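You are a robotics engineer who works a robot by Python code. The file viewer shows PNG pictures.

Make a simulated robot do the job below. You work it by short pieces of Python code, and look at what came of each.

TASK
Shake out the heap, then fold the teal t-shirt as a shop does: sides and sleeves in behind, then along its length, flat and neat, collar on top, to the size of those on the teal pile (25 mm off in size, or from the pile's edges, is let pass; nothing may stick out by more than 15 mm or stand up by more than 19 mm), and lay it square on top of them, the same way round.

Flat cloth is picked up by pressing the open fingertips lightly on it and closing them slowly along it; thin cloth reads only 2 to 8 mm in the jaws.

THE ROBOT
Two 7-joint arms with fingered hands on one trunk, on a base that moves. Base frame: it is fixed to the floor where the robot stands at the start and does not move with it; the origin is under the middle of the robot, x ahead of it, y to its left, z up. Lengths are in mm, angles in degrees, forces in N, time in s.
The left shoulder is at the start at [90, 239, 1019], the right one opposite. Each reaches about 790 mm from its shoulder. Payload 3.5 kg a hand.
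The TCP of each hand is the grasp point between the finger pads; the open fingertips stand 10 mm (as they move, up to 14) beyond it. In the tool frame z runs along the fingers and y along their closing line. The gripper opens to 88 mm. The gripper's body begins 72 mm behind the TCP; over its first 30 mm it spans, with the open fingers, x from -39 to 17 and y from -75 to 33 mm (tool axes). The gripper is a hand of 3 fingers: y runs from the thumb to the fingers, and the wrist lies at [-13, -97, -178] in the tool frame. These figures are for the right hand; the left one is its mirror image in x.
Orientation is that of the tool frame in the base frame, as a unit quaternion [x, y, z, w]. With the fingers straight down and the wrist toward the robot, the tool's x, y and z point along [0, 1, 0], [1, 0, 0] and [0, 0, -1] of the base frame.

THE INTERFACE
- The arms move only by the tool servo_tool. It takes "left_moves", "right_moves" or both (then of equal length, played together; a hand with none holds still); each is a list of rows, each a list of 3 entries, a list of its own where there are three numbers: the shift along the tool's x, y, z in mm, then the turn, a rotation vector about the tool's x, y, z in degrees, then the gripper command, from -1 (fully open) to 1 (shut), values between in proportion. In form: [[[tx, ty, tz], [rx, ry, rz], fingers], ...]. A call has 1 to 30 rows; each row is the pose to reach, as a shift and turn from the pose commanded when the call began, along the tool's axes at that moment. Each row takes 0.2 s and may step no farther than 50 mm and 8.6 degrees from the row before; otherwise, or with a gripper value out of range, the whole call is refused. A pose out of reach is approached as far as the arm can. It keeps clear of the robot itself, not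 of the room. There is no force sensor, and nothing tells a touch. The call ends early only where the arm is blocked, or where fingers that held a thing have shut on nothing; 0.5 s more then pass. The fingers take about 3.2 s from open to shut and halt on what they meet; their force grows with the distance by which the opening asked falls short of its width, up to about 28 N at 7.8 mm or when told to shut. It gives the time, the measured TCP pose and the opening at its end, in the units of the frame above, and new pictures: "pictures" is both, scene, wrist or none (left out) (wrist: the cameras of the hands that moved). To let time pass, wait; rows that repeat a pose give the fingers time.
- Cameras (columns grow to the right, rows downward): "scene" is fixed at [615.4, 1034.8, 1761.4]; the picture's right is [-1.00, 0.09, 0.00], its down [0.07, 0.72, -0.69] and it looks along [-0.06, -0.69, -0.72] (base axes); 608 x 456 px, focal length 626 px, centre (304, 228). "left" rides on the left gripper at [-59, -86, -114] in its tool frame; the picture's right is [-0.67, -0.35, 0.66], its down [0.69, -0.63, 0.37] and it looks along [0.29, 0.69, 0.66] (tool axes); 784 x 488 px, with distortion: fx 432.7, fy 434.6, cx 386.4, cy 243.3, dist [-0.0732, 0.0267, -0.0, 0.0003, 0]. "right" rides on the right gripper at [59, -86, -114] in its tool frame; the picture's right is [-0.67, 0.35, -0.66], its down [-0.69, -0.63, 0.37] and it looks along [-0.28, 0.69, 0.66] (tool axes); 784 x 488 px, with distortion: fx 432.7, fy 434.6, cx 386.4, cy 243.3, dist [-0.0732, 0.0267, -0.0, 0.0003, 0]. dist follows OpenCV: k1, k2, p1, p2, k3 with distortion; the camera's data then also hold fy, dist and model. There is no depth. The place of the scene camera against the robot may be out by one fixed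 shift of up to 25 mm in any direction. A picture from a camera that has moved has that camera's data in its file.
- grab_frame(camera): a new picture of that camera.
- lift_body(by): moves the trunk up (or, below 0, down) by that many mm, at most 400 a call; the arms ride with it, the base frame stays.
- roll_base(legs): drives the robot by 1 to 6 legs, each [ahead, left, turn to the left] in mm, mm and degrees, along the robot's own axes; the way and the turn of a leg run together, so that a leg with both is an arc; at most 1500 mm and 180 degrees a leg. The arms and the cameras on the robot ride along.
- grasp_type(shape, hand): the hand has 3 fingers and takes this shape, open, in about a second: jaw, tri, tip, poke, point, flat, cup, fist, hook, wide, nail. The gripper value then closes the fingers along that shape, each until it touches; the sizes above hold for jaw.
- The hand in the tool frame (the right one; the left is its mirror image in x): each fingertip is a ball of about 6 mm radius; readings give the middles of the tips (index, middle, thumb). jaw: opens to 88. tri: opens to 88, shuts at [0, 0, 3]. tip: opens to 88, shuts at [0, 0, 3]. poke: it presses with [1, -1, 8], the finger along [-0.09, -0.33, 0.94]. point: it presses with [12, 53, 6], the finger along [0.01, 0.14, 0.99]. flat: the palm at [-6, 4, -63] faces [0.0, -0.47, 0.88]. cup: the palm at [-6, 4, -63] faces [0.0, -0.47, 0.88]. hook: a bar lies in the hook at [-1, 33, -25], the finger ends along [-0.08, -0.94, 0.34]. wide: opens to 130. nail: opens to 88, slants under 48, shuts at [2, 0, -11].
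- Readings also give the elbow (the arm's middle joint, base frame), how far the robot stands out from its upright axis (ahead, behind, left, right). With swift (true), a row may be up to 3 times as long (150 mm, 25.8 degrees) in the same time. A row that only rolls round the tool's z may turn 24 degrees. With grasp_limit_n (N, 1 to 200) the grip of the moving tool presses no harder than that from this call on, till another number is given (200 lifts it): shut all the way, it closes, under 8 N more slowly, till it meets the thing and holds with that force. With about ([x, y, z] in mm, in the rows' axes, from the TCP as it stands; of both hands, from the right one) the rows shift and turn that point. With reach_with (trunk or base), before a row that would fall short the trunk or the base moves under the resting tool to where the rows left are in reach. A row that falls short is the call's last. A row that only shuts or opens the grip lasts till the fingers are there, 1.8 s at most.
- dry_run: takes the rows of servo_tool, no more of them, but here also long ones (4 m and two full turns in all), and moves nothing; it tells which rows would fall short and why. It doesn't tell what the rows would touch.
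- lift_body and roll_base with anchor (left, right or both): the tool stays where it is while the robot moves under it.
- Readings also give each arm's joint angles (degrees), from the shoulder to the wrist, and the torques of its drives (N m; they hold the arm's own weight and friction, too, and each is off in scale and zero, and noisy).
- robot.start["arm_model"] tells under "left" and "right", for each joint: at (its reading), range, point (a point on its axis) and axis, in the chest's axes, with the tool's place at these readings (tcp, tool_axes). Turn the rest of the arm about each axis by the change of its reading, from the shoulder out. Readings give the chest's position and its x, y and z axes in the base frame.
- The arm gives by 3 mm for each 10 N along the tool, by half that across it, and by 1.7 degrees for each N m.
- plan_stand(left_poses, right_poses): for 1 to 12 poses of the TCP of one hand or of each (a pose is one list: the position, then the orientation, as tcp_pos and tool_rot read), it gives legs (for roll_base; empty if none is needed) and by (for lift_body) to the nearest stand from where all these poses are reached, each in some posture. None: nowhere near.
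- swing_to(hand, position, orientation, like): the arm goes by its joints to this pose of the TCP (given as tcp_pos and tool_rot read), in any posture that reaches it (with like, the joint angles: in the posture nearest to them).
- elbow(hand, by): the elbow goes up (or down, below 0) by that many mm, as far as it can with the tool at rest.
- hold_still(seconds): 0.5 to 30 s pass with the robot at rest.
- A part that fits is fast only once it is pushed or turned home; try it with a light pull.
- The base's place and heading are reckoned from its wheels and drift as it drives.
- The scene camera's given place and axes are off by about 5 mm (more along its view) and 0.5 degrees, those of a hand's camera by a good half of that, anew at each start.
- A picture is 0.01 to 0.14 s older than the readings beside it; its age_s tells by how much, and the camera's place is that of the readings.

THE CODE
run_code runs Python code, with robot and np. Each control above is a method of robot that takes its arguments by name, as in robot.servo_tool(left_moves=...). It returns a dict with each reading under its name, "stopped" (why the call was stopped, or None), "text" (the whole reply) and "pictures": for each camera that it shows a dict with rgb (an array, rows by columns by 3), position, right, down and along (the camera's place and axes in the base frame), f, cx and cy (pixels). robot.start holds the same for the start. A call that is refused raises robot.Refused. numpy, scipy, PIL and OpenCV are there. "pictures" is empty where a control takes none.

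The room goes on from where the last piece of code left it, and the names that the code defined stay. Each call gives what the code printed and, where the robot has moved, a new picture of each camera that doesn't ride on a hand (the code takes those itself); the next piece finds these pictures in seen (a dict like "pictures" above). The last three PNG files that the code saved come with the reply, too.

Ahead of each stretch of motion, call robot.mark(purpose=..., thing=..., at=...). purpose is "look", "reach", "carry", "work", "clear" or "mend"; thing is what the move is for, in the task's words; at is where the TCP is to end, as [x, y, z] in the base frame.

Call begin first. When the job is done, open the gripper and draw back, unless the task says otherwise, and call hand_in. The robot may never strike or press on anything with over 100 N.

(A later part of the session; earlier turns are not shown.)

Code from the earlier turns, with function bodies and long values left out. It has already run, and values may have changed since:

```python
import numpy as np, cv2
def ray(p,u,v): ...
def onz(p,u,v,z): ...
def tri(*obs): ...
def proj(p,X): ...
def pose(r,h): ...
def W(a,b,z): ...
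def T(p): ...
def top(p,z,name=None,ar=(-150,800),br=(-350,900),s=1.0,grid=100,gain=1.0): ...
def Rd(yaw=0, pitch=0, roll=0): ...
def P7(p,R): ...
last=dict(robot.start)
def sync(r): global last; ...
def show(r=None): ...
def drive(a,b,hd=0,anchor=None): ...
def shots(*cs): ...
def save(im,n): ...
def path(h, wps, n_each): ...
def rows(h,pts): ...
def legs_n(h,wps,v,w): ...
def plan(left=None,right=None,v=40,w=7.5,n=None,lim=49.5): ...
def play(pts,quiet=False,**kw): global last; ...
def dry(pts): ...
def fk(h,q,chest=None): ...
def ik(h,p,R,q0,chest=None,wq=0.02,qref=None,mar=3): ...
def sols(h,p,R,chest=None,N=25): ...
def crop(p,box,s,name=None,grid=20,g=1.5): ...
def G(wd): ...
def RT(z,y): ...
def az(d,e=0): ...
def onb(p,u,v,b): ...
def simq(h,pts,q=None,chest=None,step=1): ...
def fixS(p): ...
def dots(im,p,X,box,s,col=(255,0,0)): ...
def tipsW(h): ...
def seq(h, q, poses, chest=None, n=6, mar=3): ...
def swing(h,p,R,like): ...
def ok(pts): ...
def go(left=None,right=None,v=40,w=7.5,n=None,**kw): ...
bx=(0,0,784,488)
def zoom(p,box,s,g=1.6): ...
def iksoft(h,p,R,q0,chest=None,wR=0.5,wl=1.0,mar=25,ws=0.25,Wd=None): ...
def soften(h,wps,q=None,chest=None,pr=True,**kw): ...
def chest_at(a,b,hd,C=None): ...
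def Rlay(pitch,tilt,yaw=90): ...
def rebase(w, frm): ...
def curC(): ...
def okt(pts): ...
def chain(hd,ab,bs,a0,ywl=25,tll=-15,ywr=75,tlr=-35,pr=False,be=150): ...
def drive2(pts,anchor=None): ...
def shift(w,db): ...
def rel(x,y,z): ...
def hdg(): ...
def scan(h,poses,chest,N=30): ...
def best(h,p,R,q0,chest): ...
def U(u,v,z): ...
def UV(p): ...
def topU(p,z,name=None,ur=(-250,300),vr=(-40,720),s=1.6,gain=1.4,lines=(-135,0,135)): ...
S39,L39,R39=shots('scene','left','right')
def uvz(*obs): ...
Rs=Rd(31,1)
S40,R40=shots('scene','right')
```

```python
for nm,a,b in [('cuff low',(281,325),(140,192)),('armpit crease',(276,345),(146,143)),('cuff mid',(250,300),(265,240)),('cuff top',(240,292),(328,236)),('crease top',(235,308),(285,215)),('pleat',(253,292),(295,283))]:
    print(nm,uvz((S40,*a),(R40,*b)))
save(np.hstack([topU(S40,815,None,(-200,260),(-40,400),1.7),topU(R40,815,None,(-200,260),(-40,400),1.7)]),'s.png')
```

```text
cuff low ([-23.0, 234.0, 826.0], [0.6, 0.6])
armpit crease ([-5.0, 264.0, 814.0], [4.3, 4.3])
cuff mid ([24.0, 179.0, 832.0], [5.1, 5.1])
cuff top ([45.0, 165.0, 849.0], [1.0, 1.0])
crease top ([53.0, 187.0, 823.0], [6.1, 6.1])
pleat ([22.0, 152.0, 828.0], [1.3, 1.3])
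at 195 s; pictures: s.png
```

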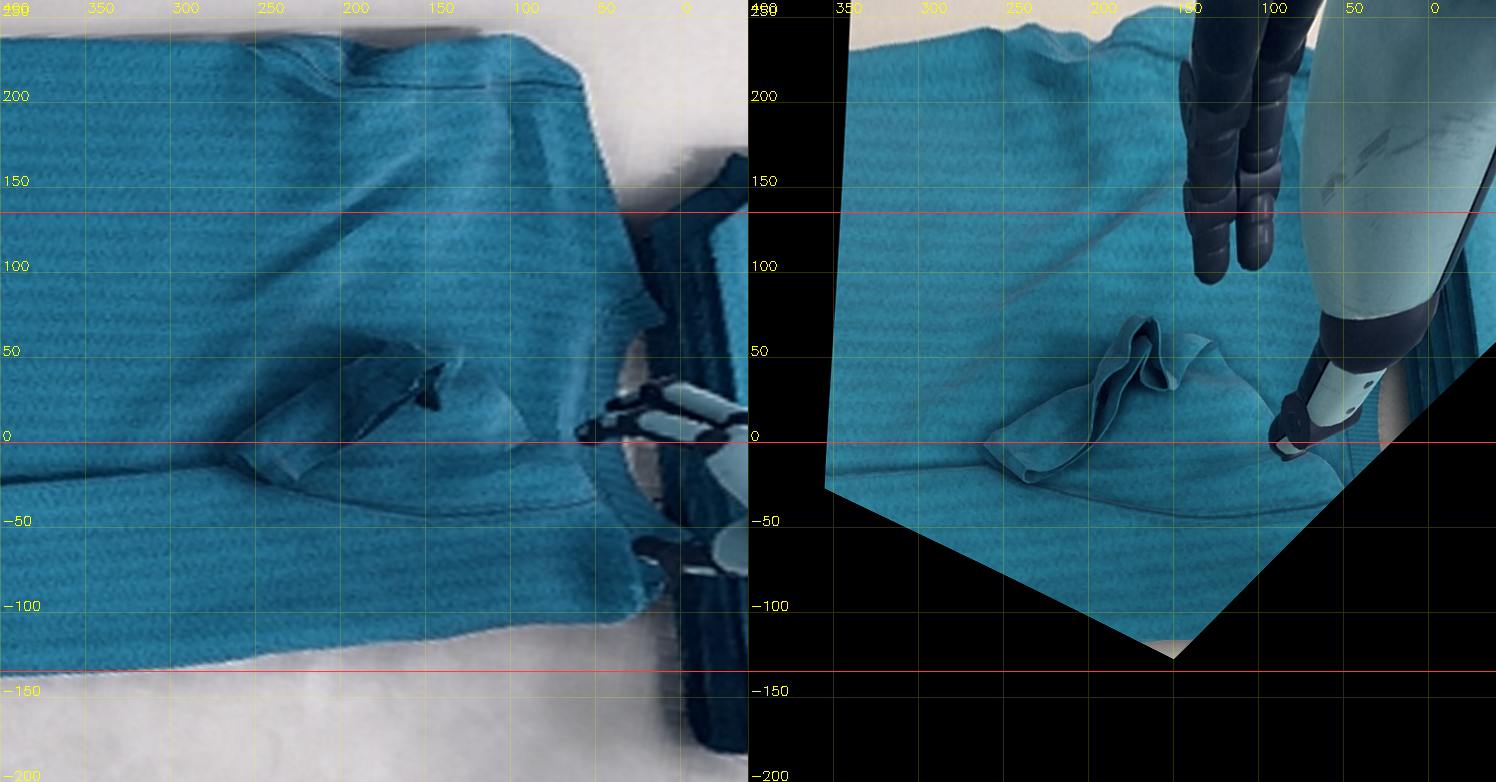

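```python
robot.mark(purpose='work',thing='teal t-shirt',at=W(*U(66,222,822)).tolist())
for yw in [-58,-48,-38]:
    Rs=Rd(yw,1)
    pl=plan(right=[(U(-18,172,875),Rs,G(44)),(U(-18,177,823),Rs,G(44)),(U(22,198,822),Rs,G(60)),(U(66,222,822),Rs,G(84)),(U(64,220,875),Rs,G(84))],n=[9,2,4,4,2])
    t=okt(pl);print(yw,t)
    if t=='OK': r=play(pl);break
```

```text
-58 OK
stopped None t 200.7 base [11.3, 462.5, 8.0] trunk [-207.0, 247.0] chest [34.4, 469.9, 1129.3]
left T [305.4 673.9 941.2] dcmd [-1.8  0.7  1.2] dR 0.2 w 39.0 elbowT [1.000e+00 8.660e+02 1.158e+03] q [88.0, 62.0, -76.0, 84.0, 96.0, -72.0, 61.0]
right T [317.7 248.  875. ] dcmd [-0.2 -0.3  0. ] dR 0.3 w 81.9 elbowT [  35.  155. 1139.] q [96.0, 35.0, -94.0, 64.0, 94.0, -100.0, 142.0]
at 201 s; pictures: scene
```

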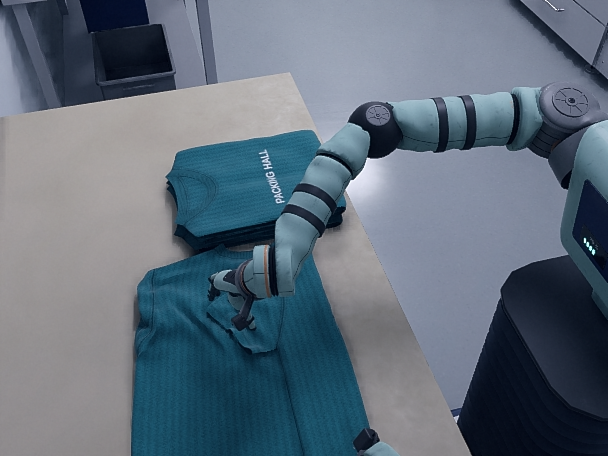

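```python
robot.mark(purpose='reach',thing='teal t-shirt',at=W(*U(-70,108,860)).tolist())
r=go(right=[(U(-20,150,940),Rd(15,0),G(84)),(U(-70,108,900),Rd(83,1),G(80))],w=8.3)
S41,R41=shots('scene','right')
save(np.hstack([topU(S41,813,None,(-200,260),(-40,400),1.7),topU(R41,813,None,(-200,260),(-40,400),1.7)]),'s.png')
crop(R41,bx,1.5,'a.png',grid=40,g=1.6)
```

```text
stopped None t 205.4 base [11.3, 462.5, 8.0] trunk [-207.0, 247.0] chest [34.1, 468.7, 1129.5]
left T [305.4 672.8 941.2] dcmd [-1.6 -0.3  1.2] dR 0.1 w 39.0 elbowT [1.000e+00 8.660e+02 1.158e+03] q [88.0, 62.0, -76.0, 84.0, 96.0, -72.0, 61.0]
right T [170.9 154.4 899.5] dcmd [-0.2  0.5 -0.5] dR 0.2 w 80.4 elbowT [-100.  -38. 1135.] q [71.0, 77.0, -69.0, 88.0, 148.0, -72.0, -51.0]
at 205 s; pictures: scene, s.png, a.png
```

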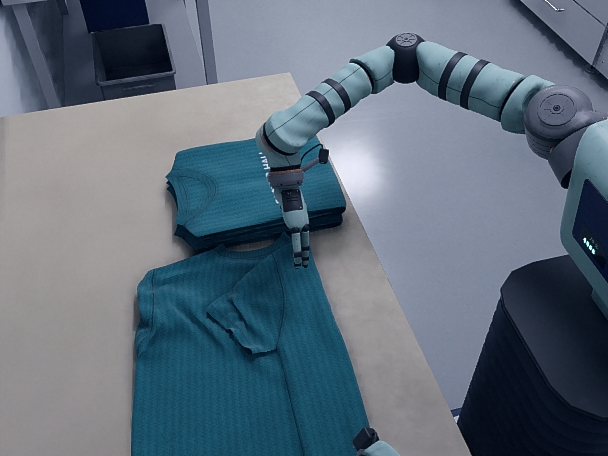

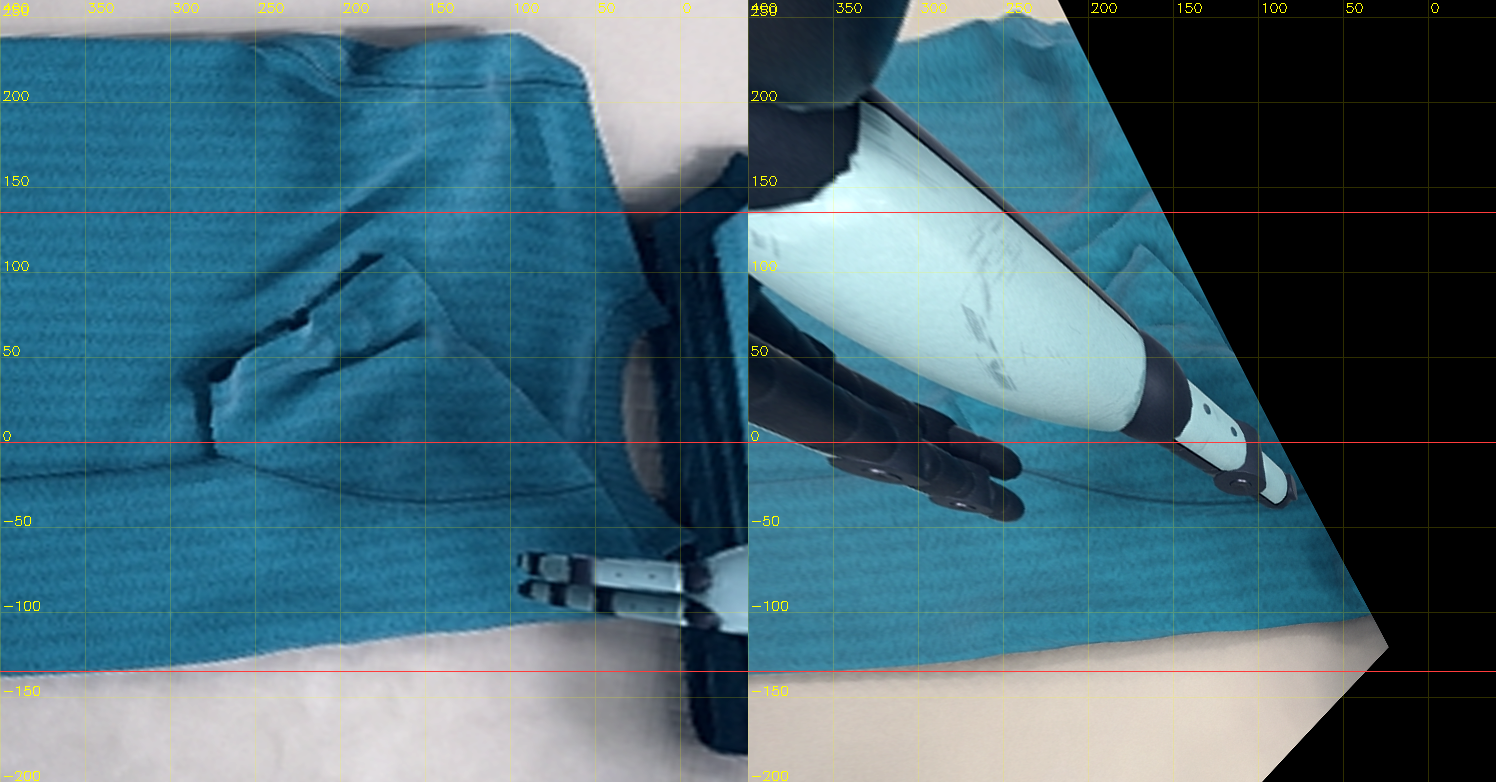

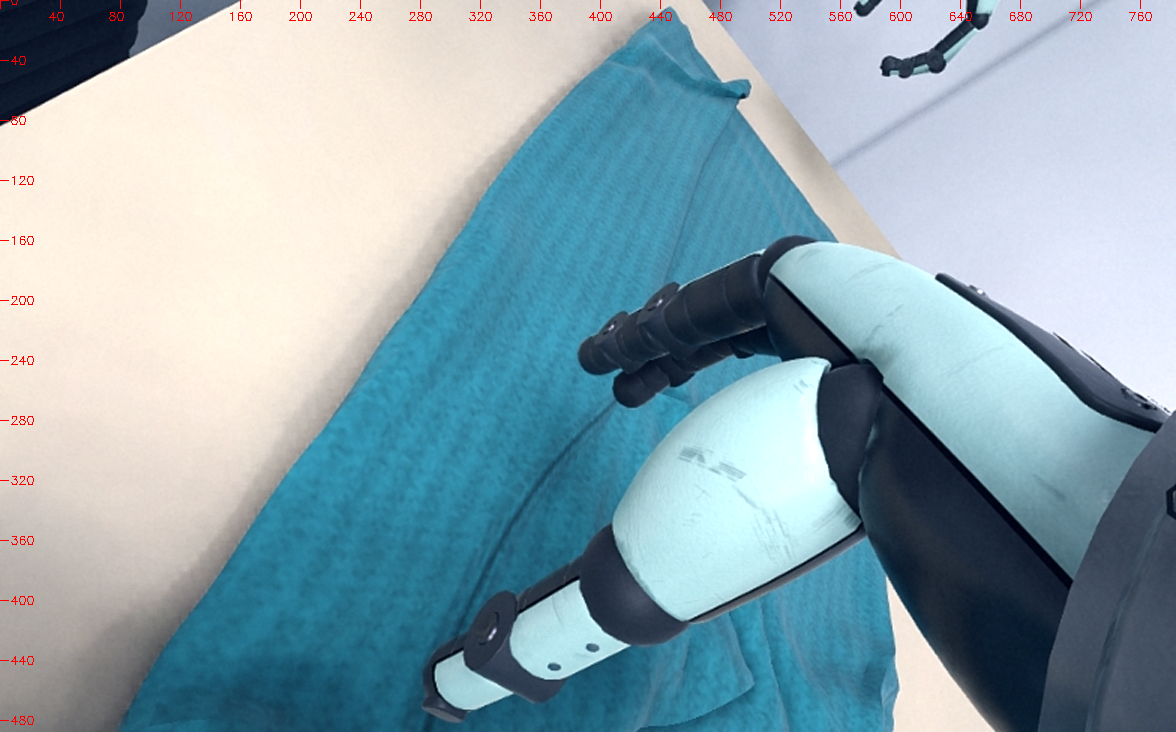

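```python
robot.mark(purpose='work',thing='teal t-shirt',at=W(*U(-105,108,811)).tolist())
r=go(right=[(U(-62,108,830),Rd(83,1),G(80)),(U(-62,108,811),None,None)],n=[2,2])
print(last['right_fingertips'])
r=go(right=[(U(-80,108,811),None,None)],n=[3])
S42,R42=shots('scene','right')
save(np.hstack([topU(S42,813,None,(-200,260),(-40,400),1.7),topU(R42,813,None,(-200,260),(-40,400),1.7)]),'s.png')
crop(R42,bx,1.5,'a.png',grid=40,g=1.6)
```

```text
stopped None t 206.7 base [11.3, 462.5, 8.0] trunk [-207.0, 247.0] chest [33.3, 469.0, 1129.6]
left T [305.  673.2 941.4] dcmd [-2.1 -0.   1.4] dR 0.1 w 39.0 elbowT [1.000e+00 8.650e+02 1.158e+03] q [88.0, 62.0, -76.0, 84.0, 96.0, -72.0, 61.0]
right T [178.9 153.4 812.7] dcmd [-0.2  0.5  1.7] dR 0.1 w 80.4 elbowT [ -86.  -23. 1084.] q [63.0, 68.0, -68.0, 79.0, 144.0, -68.0, -60.0]
[[5.1, 46.6, 4.4], [-9.1, 46.0, 3.1], [-0.4, -47.1, 2.2]]
stopped None t 207.8 base [11.4, 462.5, 8.0] trunk [-207.0, 247.0] chest [33.2, 469.1, 1130.2]
left T [305.2 673.4 941.3] dcmd [-1.9  0.2  1.3] dR 0.1 w 39.0 elbowT [1.000e+00 8.650e+02 1.158e+03] q [88.0, 62.0, -76.0, 84.0, 96.0, -72.0, 61.0]
right T [161.2 155.6 812.4] dcmd [-0.1  0.5  1.4] dR 0.3 w 79.2 elbowT [ -98.  -32. 1092.] q [62.0, 72.0, -70.0, 85.0, 143.0, -64.0, -60.0]
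at 208 s; pictures: scene, s.png, a.png
```

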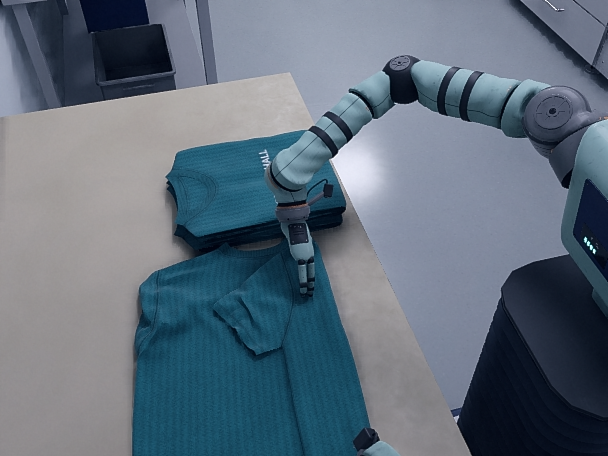

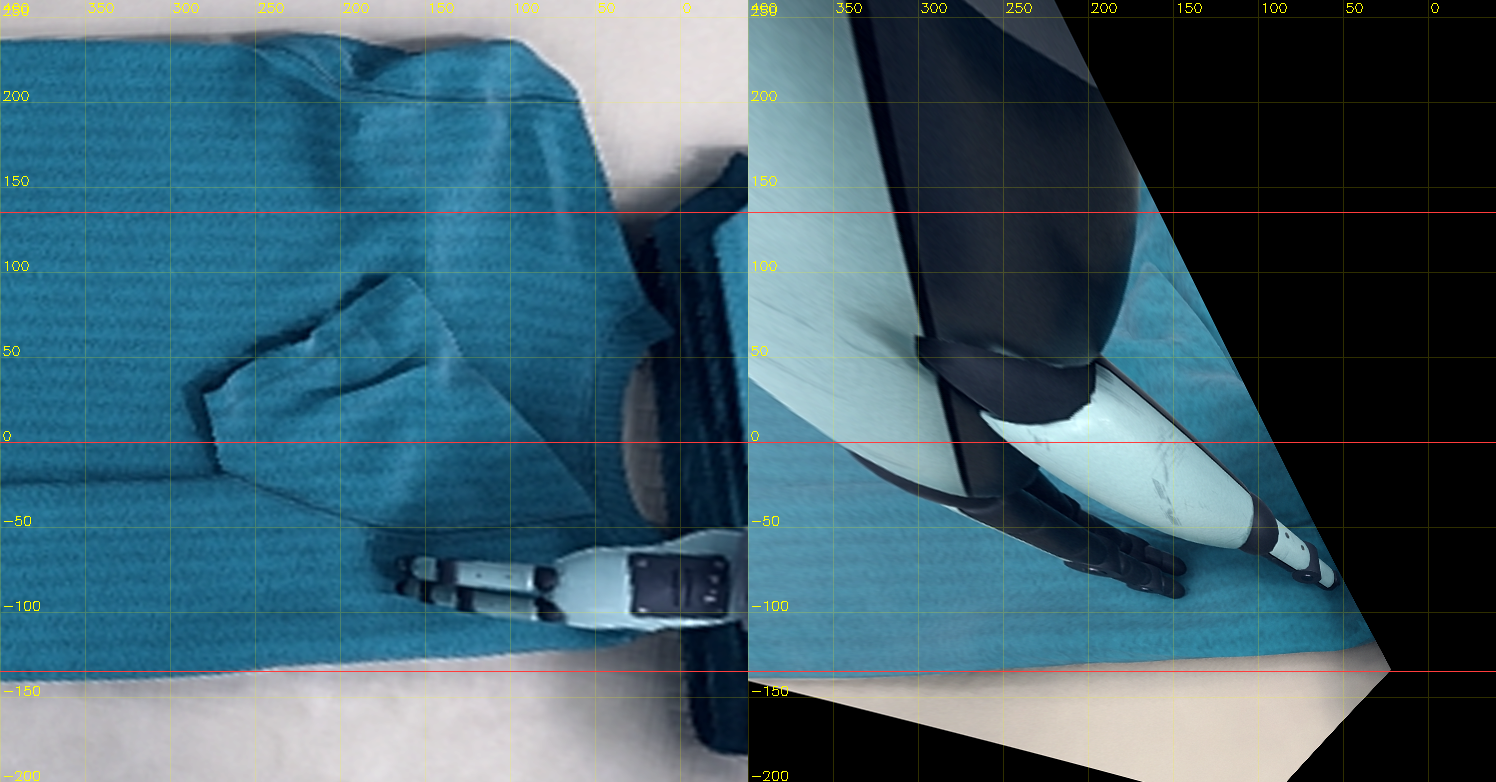

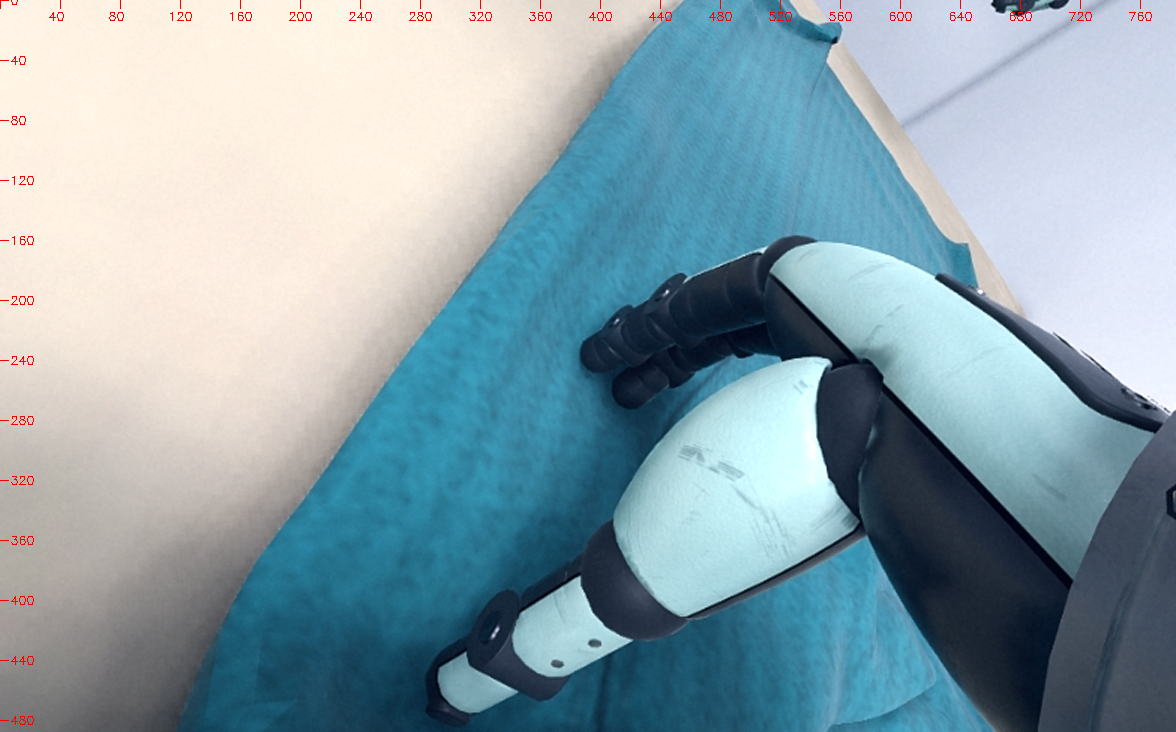

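```python
robot.mark(purpose='clear',thing='teal t-shirt',at=W(*U(60,95,930)).tolist())
r=go(right=[(U(-80,108,850),None,G(76)),(U(-20,100,920),Rd(40,0),G(56)),(U(60,95,930),Rd(-7,0),G(46))],w=8.3)
S43,L43,R43=shots('scene','left','right')
topU(S43,813,'s.png')
save(np.hstack([topU(L43,813,None,vr=(350,720)),topU(R43,813,None,vr=(-40,400))]),'a.png')
crop(L43,(440,300,784,488),3.5,'b.png',g=1.8)
```

```text
stopped None t 211.0 base [11.3, 462.5, 8.0] trunk [-207.0, 247.0] chest [34.5, 469.0, 1128.7]
left T [305.3 673.1 941.4] dcmd [-1.8 -0.1  1.4] dR 0.1 w 39.0 elbowT [1.000e+00 8.660e+02 1.157e+03] q [88.0, 62.0, -76.0, 84.0, 96.0, -73.0, 61.0]
right T [297.9 125.4 930.9] dcmd [-0.6  0.5  0.9] dR 0.2 w 45.3 elbowT [ -54.    2. 1183.] q [93.0, 70.0, -91.0, 87.0, 85.0, -56.0, 69.0]
at 211 s; pictures: scene, s.png, a.png, b.png
```

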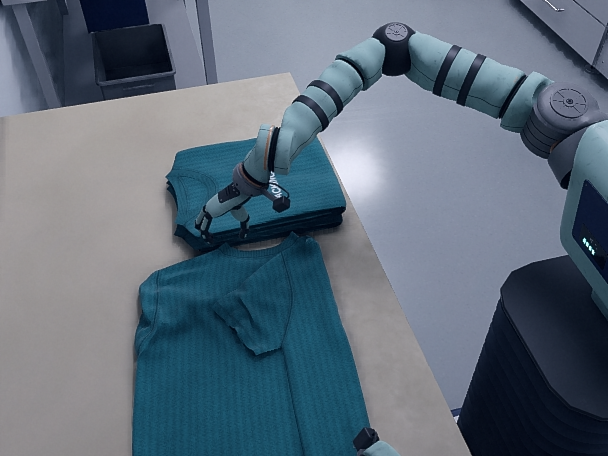

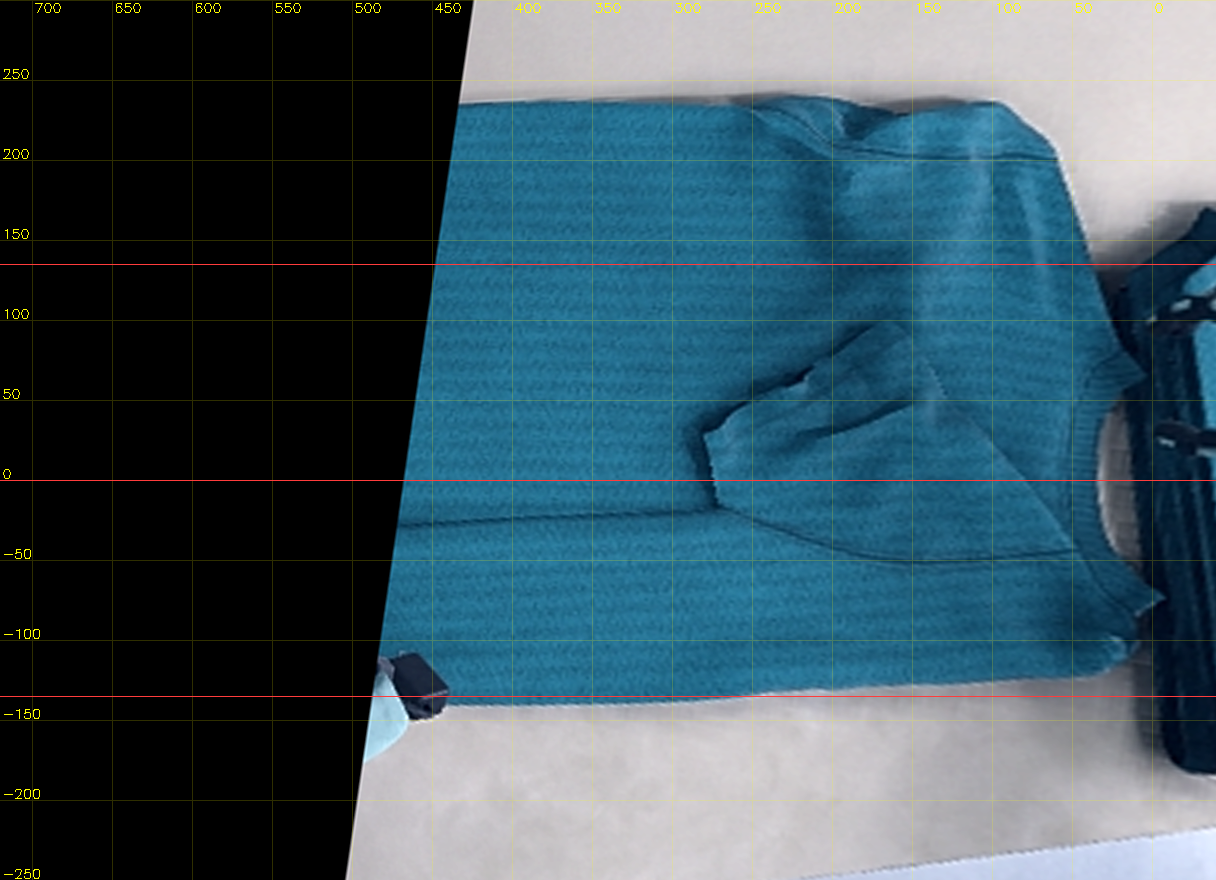

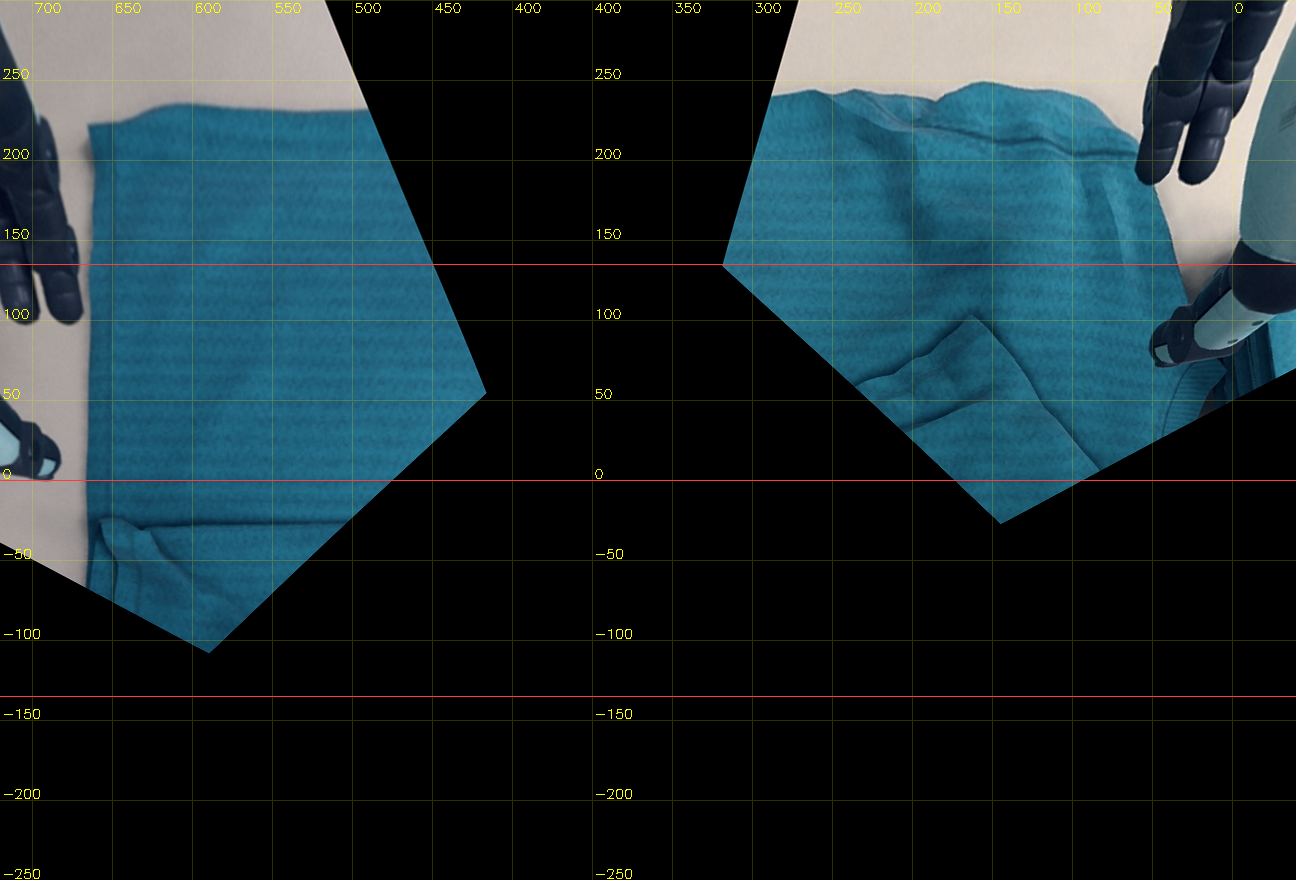

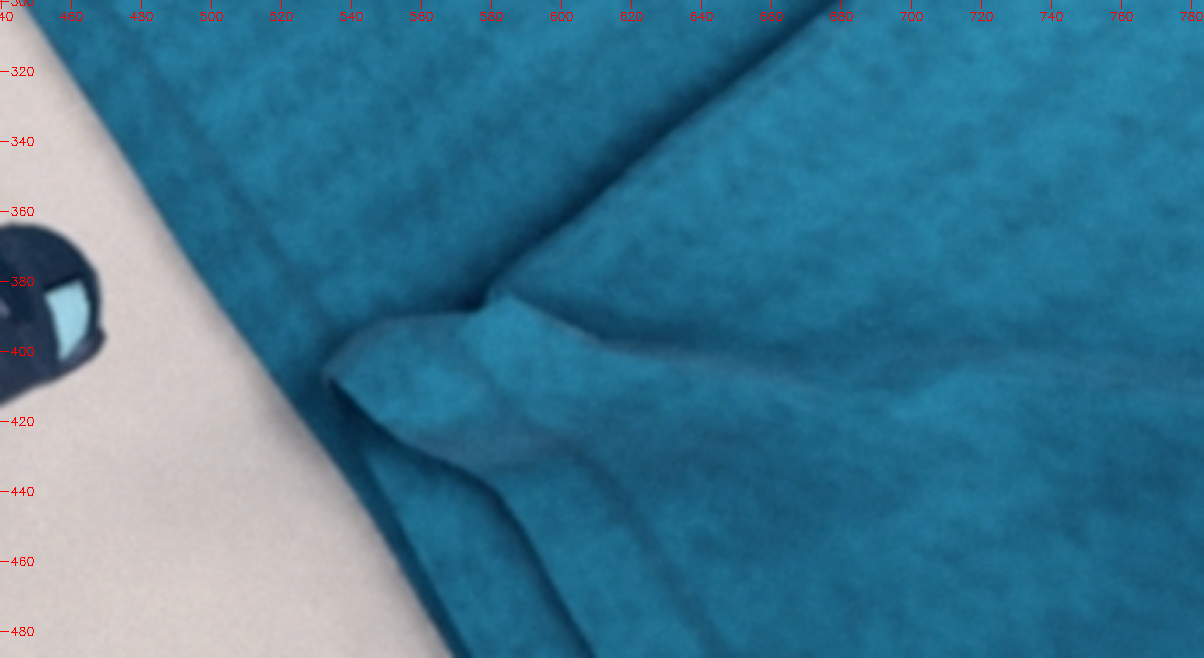

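```python
robot.mark(purpose='reach',thing='teal t-shirt',at=W(*U(215,630,850)).tolist())
r=drive2([(-260,450,-7)])
r=robot.lift_body(by=-130,anchor='both');sync(r);show(r);print(r['chest axes'])
C2=curC();print(C2[0],T(fk('left',r['left_joint angles'])[2][1]).round())
S44,L44,R44=shots('scene','left','right')
save(np.hstack([topU(L44,813,None,(50,300),(450,720),2.5),topU(R44,820,None,(50,300),(-20,300),2.5)]),'a.png')
```

```text
stopped None t 212.6 base [85.6, 476.5, 2.7] trunk [-207.0, 248.0] chest [109.4, 476.6, 1128.6]
left T [396.2 614.3 941.2] dcmd [0. 0. 0.] dR 0.0 w 39.0 elbowT [ 109.  832. 1158.] q [88.0, 63.0, -76.0, 84.0, 96.0, -73.0, 61.0]
right T [342.2  69.1 930. ] dcmd [0. 0. 0.] dR 0.0 w 45.9 elbowT [ -20.  -24. 1183.] q [93.0, 70.0, -91.0, 87.0, 85.0, -56.0, 69.0]
base T [-257.2  454.1    0. ]
stopped None t 215.3 base [85.3, 476.5, 2.7] trunk [-77.0, 378.0] chest [168.9, 480.0, 981.1]
left T [394.8 614.6 942.2] dcmd [0. 0. 0.] dR 0.0 w 39.0 elbowT [ 137.  852. 1069.] q [114.0, 77.0, -69.0, 96.0, 116.0, -96.0, 71.0]
right T [340.7  69.1 931.3] dcmd [0. 0. 0.] dR 0.0 w 45.9 elbowT [ -18.  -52. 1083.] q [120.0, 87.0, -84.0, 100.0, 104.0, -80.0, 71.0]
[[0.9282, 0.0507, -0.3686], [-0.0545, 0.9985, 0.0002], [0.368, 0.0199, 0.9296]]
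[ 8.36720661e+01 -4.41984717e-01  9.81100000e+02] [-86. 664. 987.]
at 215 s; pictures: scene, a.png
```

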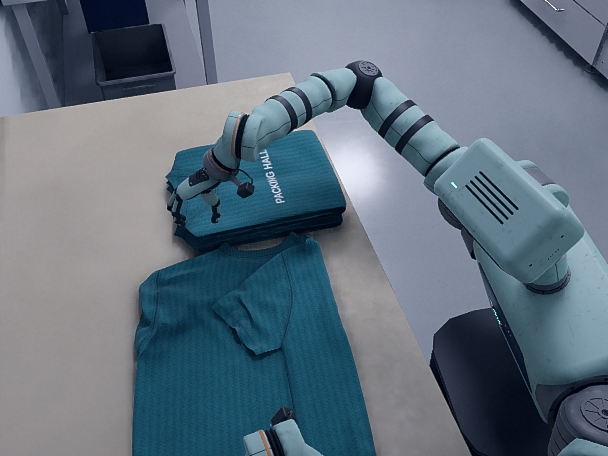

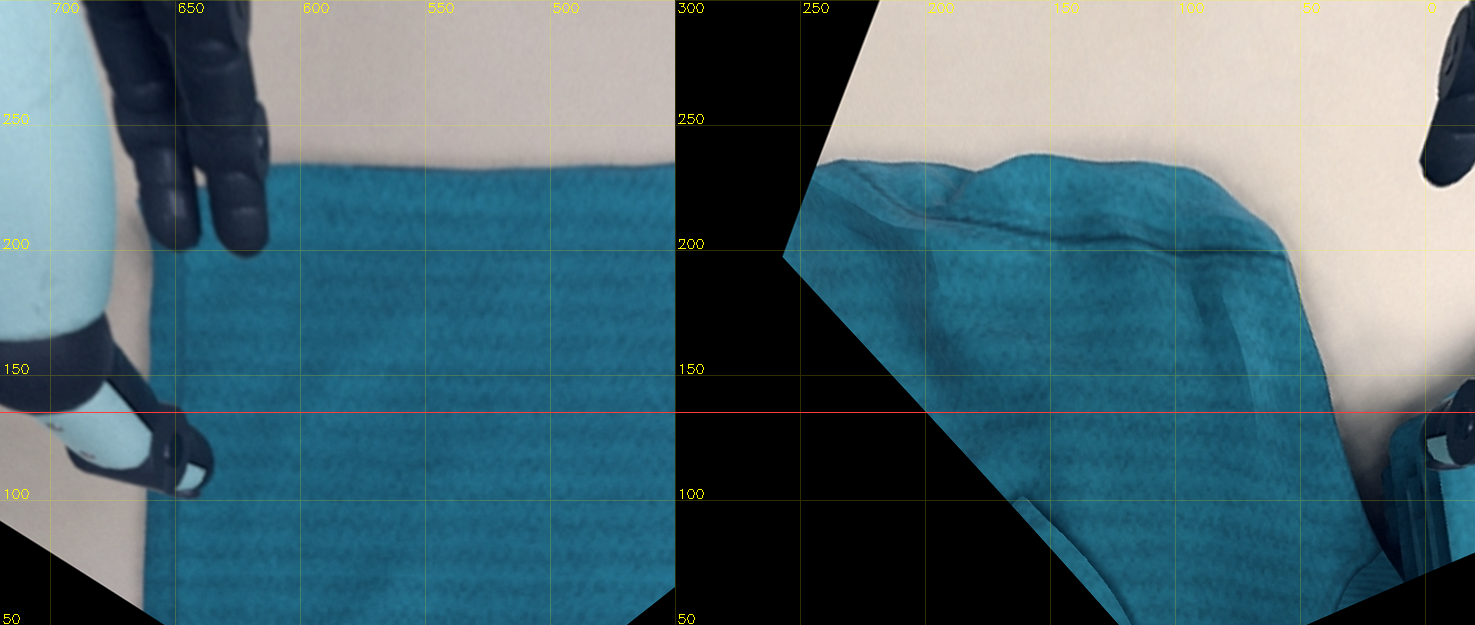

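```python
robot.mark(purpose='reach',thing='teal t-shirt',at=W(*U(209,634,810)).tolist())
r=go(left=[(U(205,632,865),Rd(-7,2),G(37)),(U(209,634,810),None,G(37))],right=[(U(216,100,865),Rd(-7,2),G(38)),(U(219,102,810.5),None,G(38))],n=[4,3])
L45,R45=shots('left','right')
r=go(left=[(None,None,1)],right=[(None,None,1)],n=[1])
print(last['right_fingertips'],last['left_fingertips'])
L46,R46=shots('left','right')
b2=(200,150,600,488)
save(np.vstack([np.hstack([crop(L45,b2,1.8),crop(R45,b2,1.8)]),np.hstack([crop(L46,b2,1.8),crop(R46,b2,1.8)])]),'a.png')
```

```text
stopped None t 217.2 base [85.4, 476.5, 2.7] trunk [-77.0, 378.0] chest [168.4, 480.3, 981.4]
left T [514.  640.8 812.1] dcmd [0.4 0.  2.1] dR 0.3 w 37.8 elbowT [170. 826. 989.] q [96.0, 66.0, -68.0, 77.0, 86.0, -68.0, 58.0]
right T [457.1 112.5 812.5] dcmd [-0.   0.7  2. ] dR 0.4 w 37.5 elbowT [  83.    8. 1017.] q [106.0, 63.0, -83.0, 75.0, 89.0, -62.0, 62.0]
stopped None t 220.0 base [85.4, 476.5, 2.7] trunk [-77.0, 378.0] chest [168.0, 480.3, 981.1]
left T [514.1 640.6 811.7] dcmd [ 0.5 -0.1  1.7] dR 0.3 w 0.0 elbowT [170. 826. 989.] q [96.0, 66.0, -68.0, 76.0, 86.0, -67.0, 58.0]
right T [457.8 112.2 812.6] dcmd [0.7 0.6 2.1] dR 0.2 w 0.0 elbowT [  84.    9. 1016.] q [106.0, 63.0, -83.0, 74.0, 90.0, -62.0, 61.0]
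[[5.0, 0.9, 3.2], [-8.8, 1.7, 2.9], [0.6, -11.9, 3.2]] [[-4.3, 0.2, 2.6], [9.7, -0.6, 3.4], [-0.2, -10.1, 3.6]]
at 220 s; pictures: scene, a.png
```

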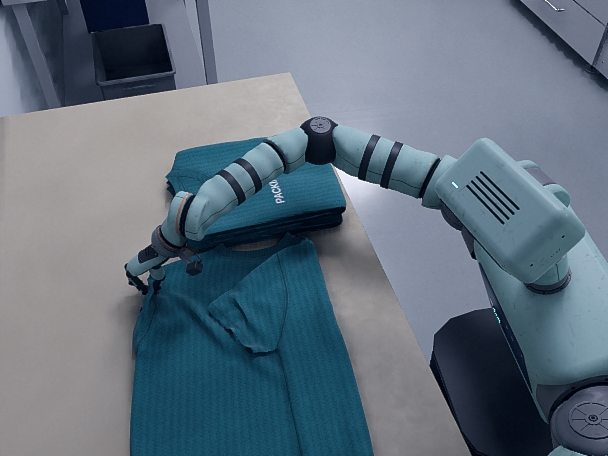

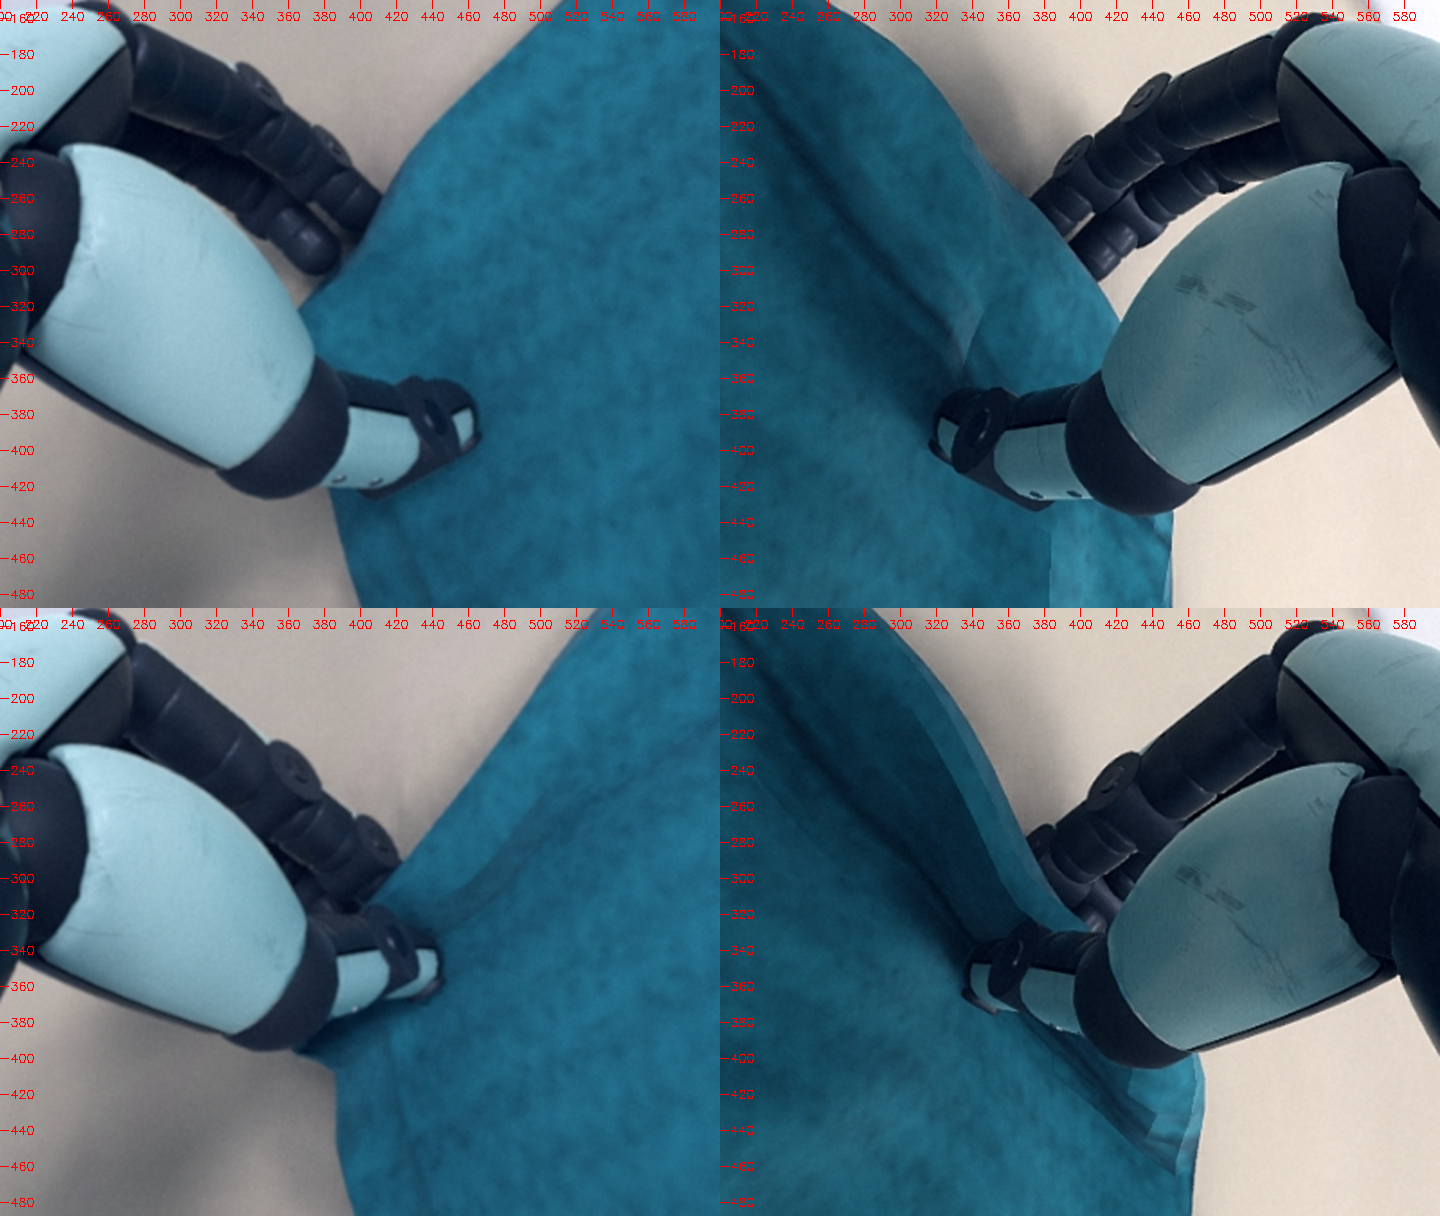

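```python
robot.mark(purpose='work',thing='teal t-shirt',at=W(*U(148,104,975)).tolist())
r=go(left=[(U(195,634,845),Rd(-7,6),None),(U(172,634,875),Rd(-7,12),None),(U(150,634,892),Rd(-7,18),None)],
     right=[(U(200,103,865),Rd(-7,10),None),(U(175,104,925),Rd(-7,24),None),(U(148,104,975),Rd(-7,38),None)],v=25)
S47,L47,R47=shots('scene','left','right')
crop(S47,(100,150,380,456),3.8,'s.png',g=1.6)
save(np.vstack([crop(L47,bx,1.2,grid=40,g=1.5),crop(R47,bx,1.2,grid=40,g=1.5)]),'a.png')
```

```text
stopped None t 222.9 base [85.3, 476.5, 2.7] trunk [-77.0, 378.0] chest [170.0, 480.4, 979.5]
left T [456.6 647.9 890.6] dcmd [ 1.6  0.  -1.4] dR 0.4 w 0.0 elbowT [ 113.  891. 1024.] q [96.0, 84.0, -65.0, 106.0, 71.0, -65.0, 78.0]
right T [387.3 123.1 974. ] dcmd [ 0.4  0.5 -1. ] dR 0.1 w 0.0 elbowT [ -16.  -60. 1057.] q [108.0, 87.0, -75.0, 117.0, 50.0, -66.0, 99.0]
at 224 s; pictures: scene, s.png, a.png
```

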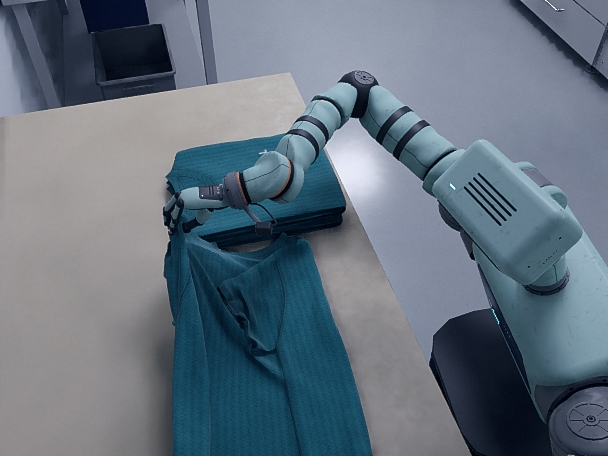

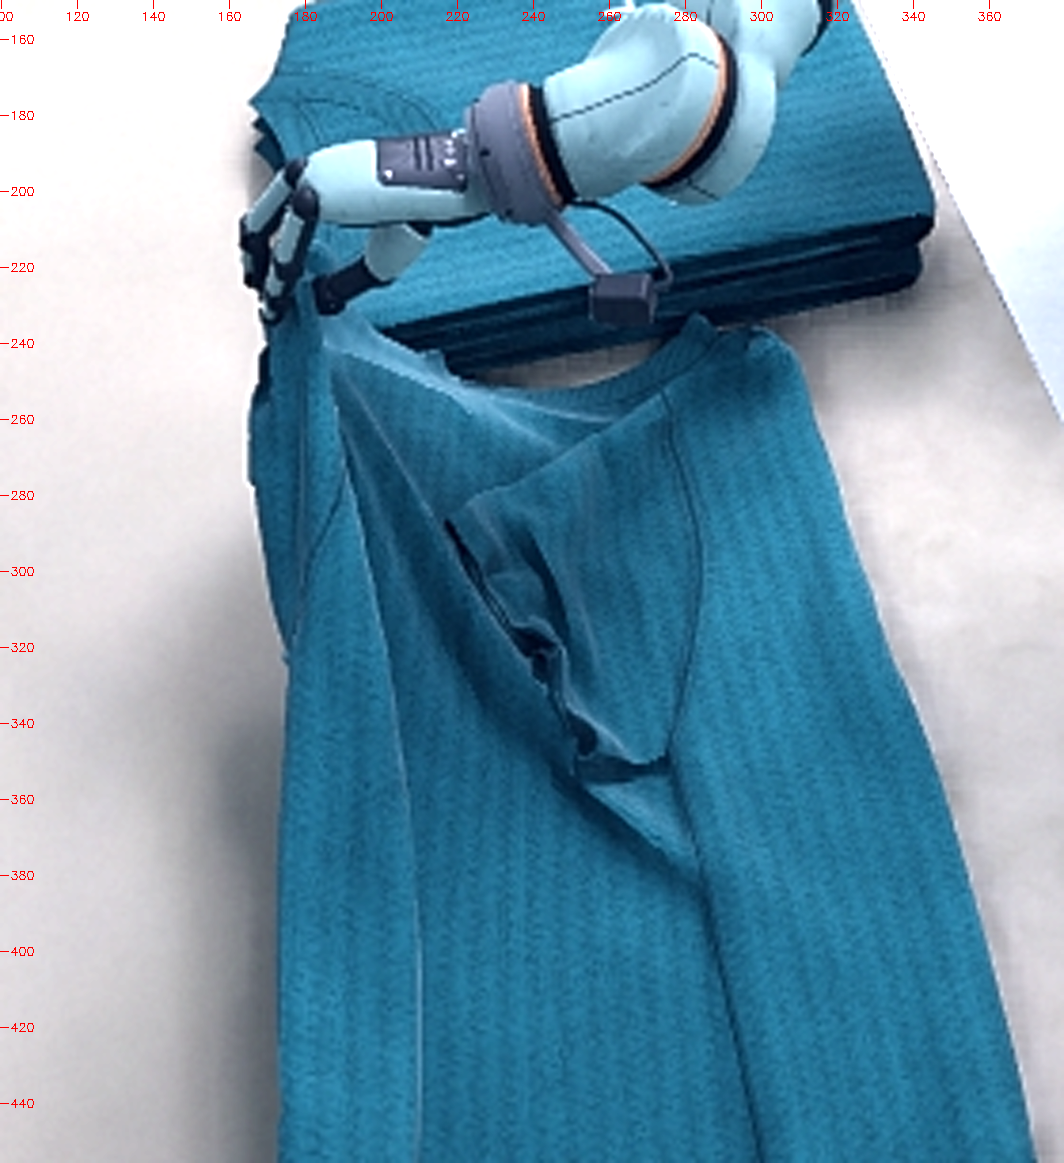

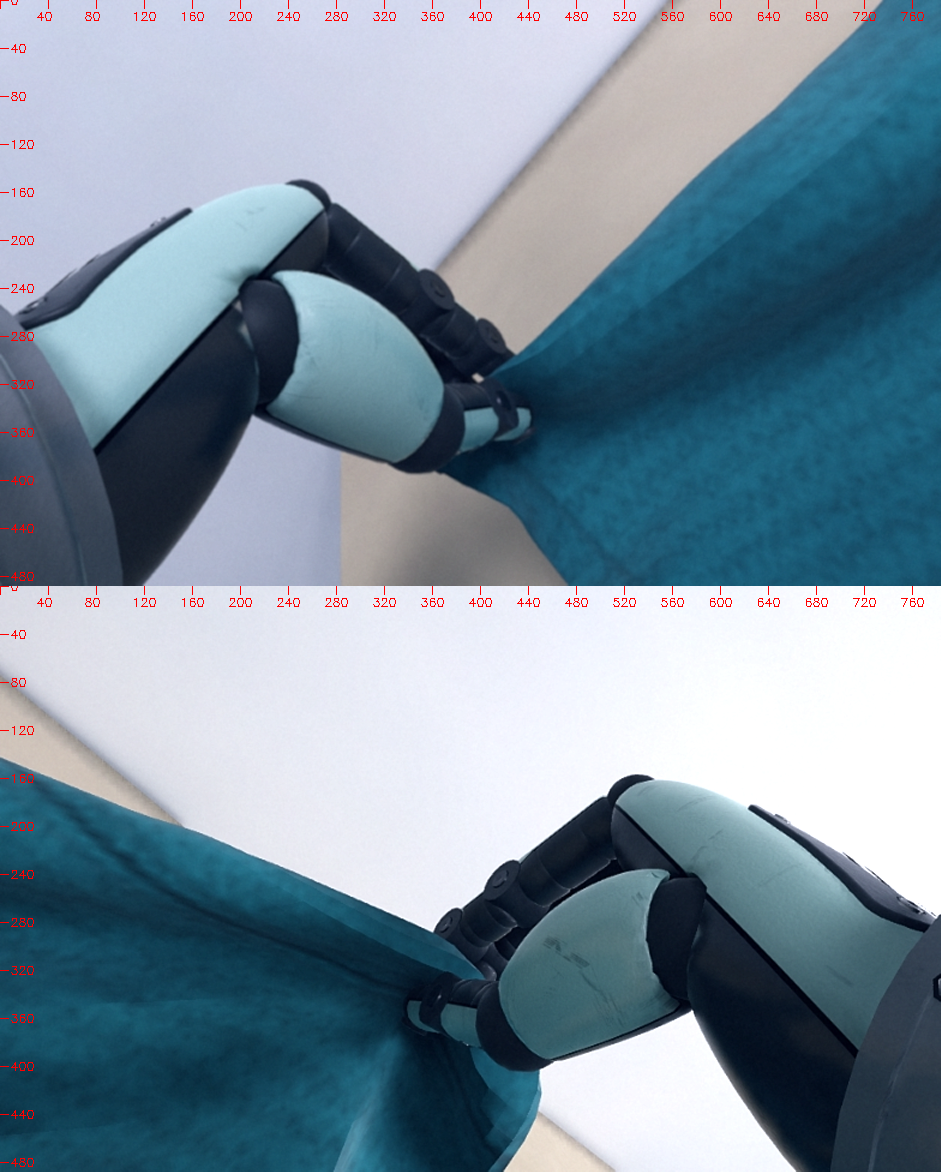

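```python
r=go(left=[(U(150,634,890),Rd(-7,20),None),(U(120,634,890),Rd(-7,26),None),(U(75,634,872),Rd(-7,32),None),(U(38,634,842),Rd(-7,35),None)],
     right=[(U(162,106,945),Rd(-7,42),None),(U(135,106,922),Rd(-7,42),None),(U(85,104,888),Rd(-7,40),None),(U(40,102,852),Rd(-7,36),None)],v=25)
S48,L48,R48=shots('scene','left','right')
crop(S48,(100,150,380,456),3.8,'s.png',g=1.6)
save(np.vstack([crop(L48,bx,1.2,grid=40,g=1.5),crop(R48,bx,1.2,grid=40,g=1.5)]),'a.png')
topU(S48,812,'b.png')
```

```text
stopped None t 226.1 base [85.4, 476.5, 2.7] trunk [-77.0, 378.0] chest [169.2, 480.3, 979.4]
left T [346.  662.2 840.9] dcmd [ 2.   0.3 -1.1] dR 0.2 w 0.0 elbowT [  37.  941. 1020.] q [73.0, 99.0, -63.0, 139.0, 26.0, -69.0, 118.0]
right T [279.8 134.6 851.2] dcmd [ 0.3  0.5 -0.8] dR 0.2 w 0.0 elbowT [ -60.  -83. 1026.] q [89.0, 95.0, -78.0, 142.0, 29.0, -78.0, 123.0]
at 226 s; pictures: scene, s.png, a.png, b.png
```

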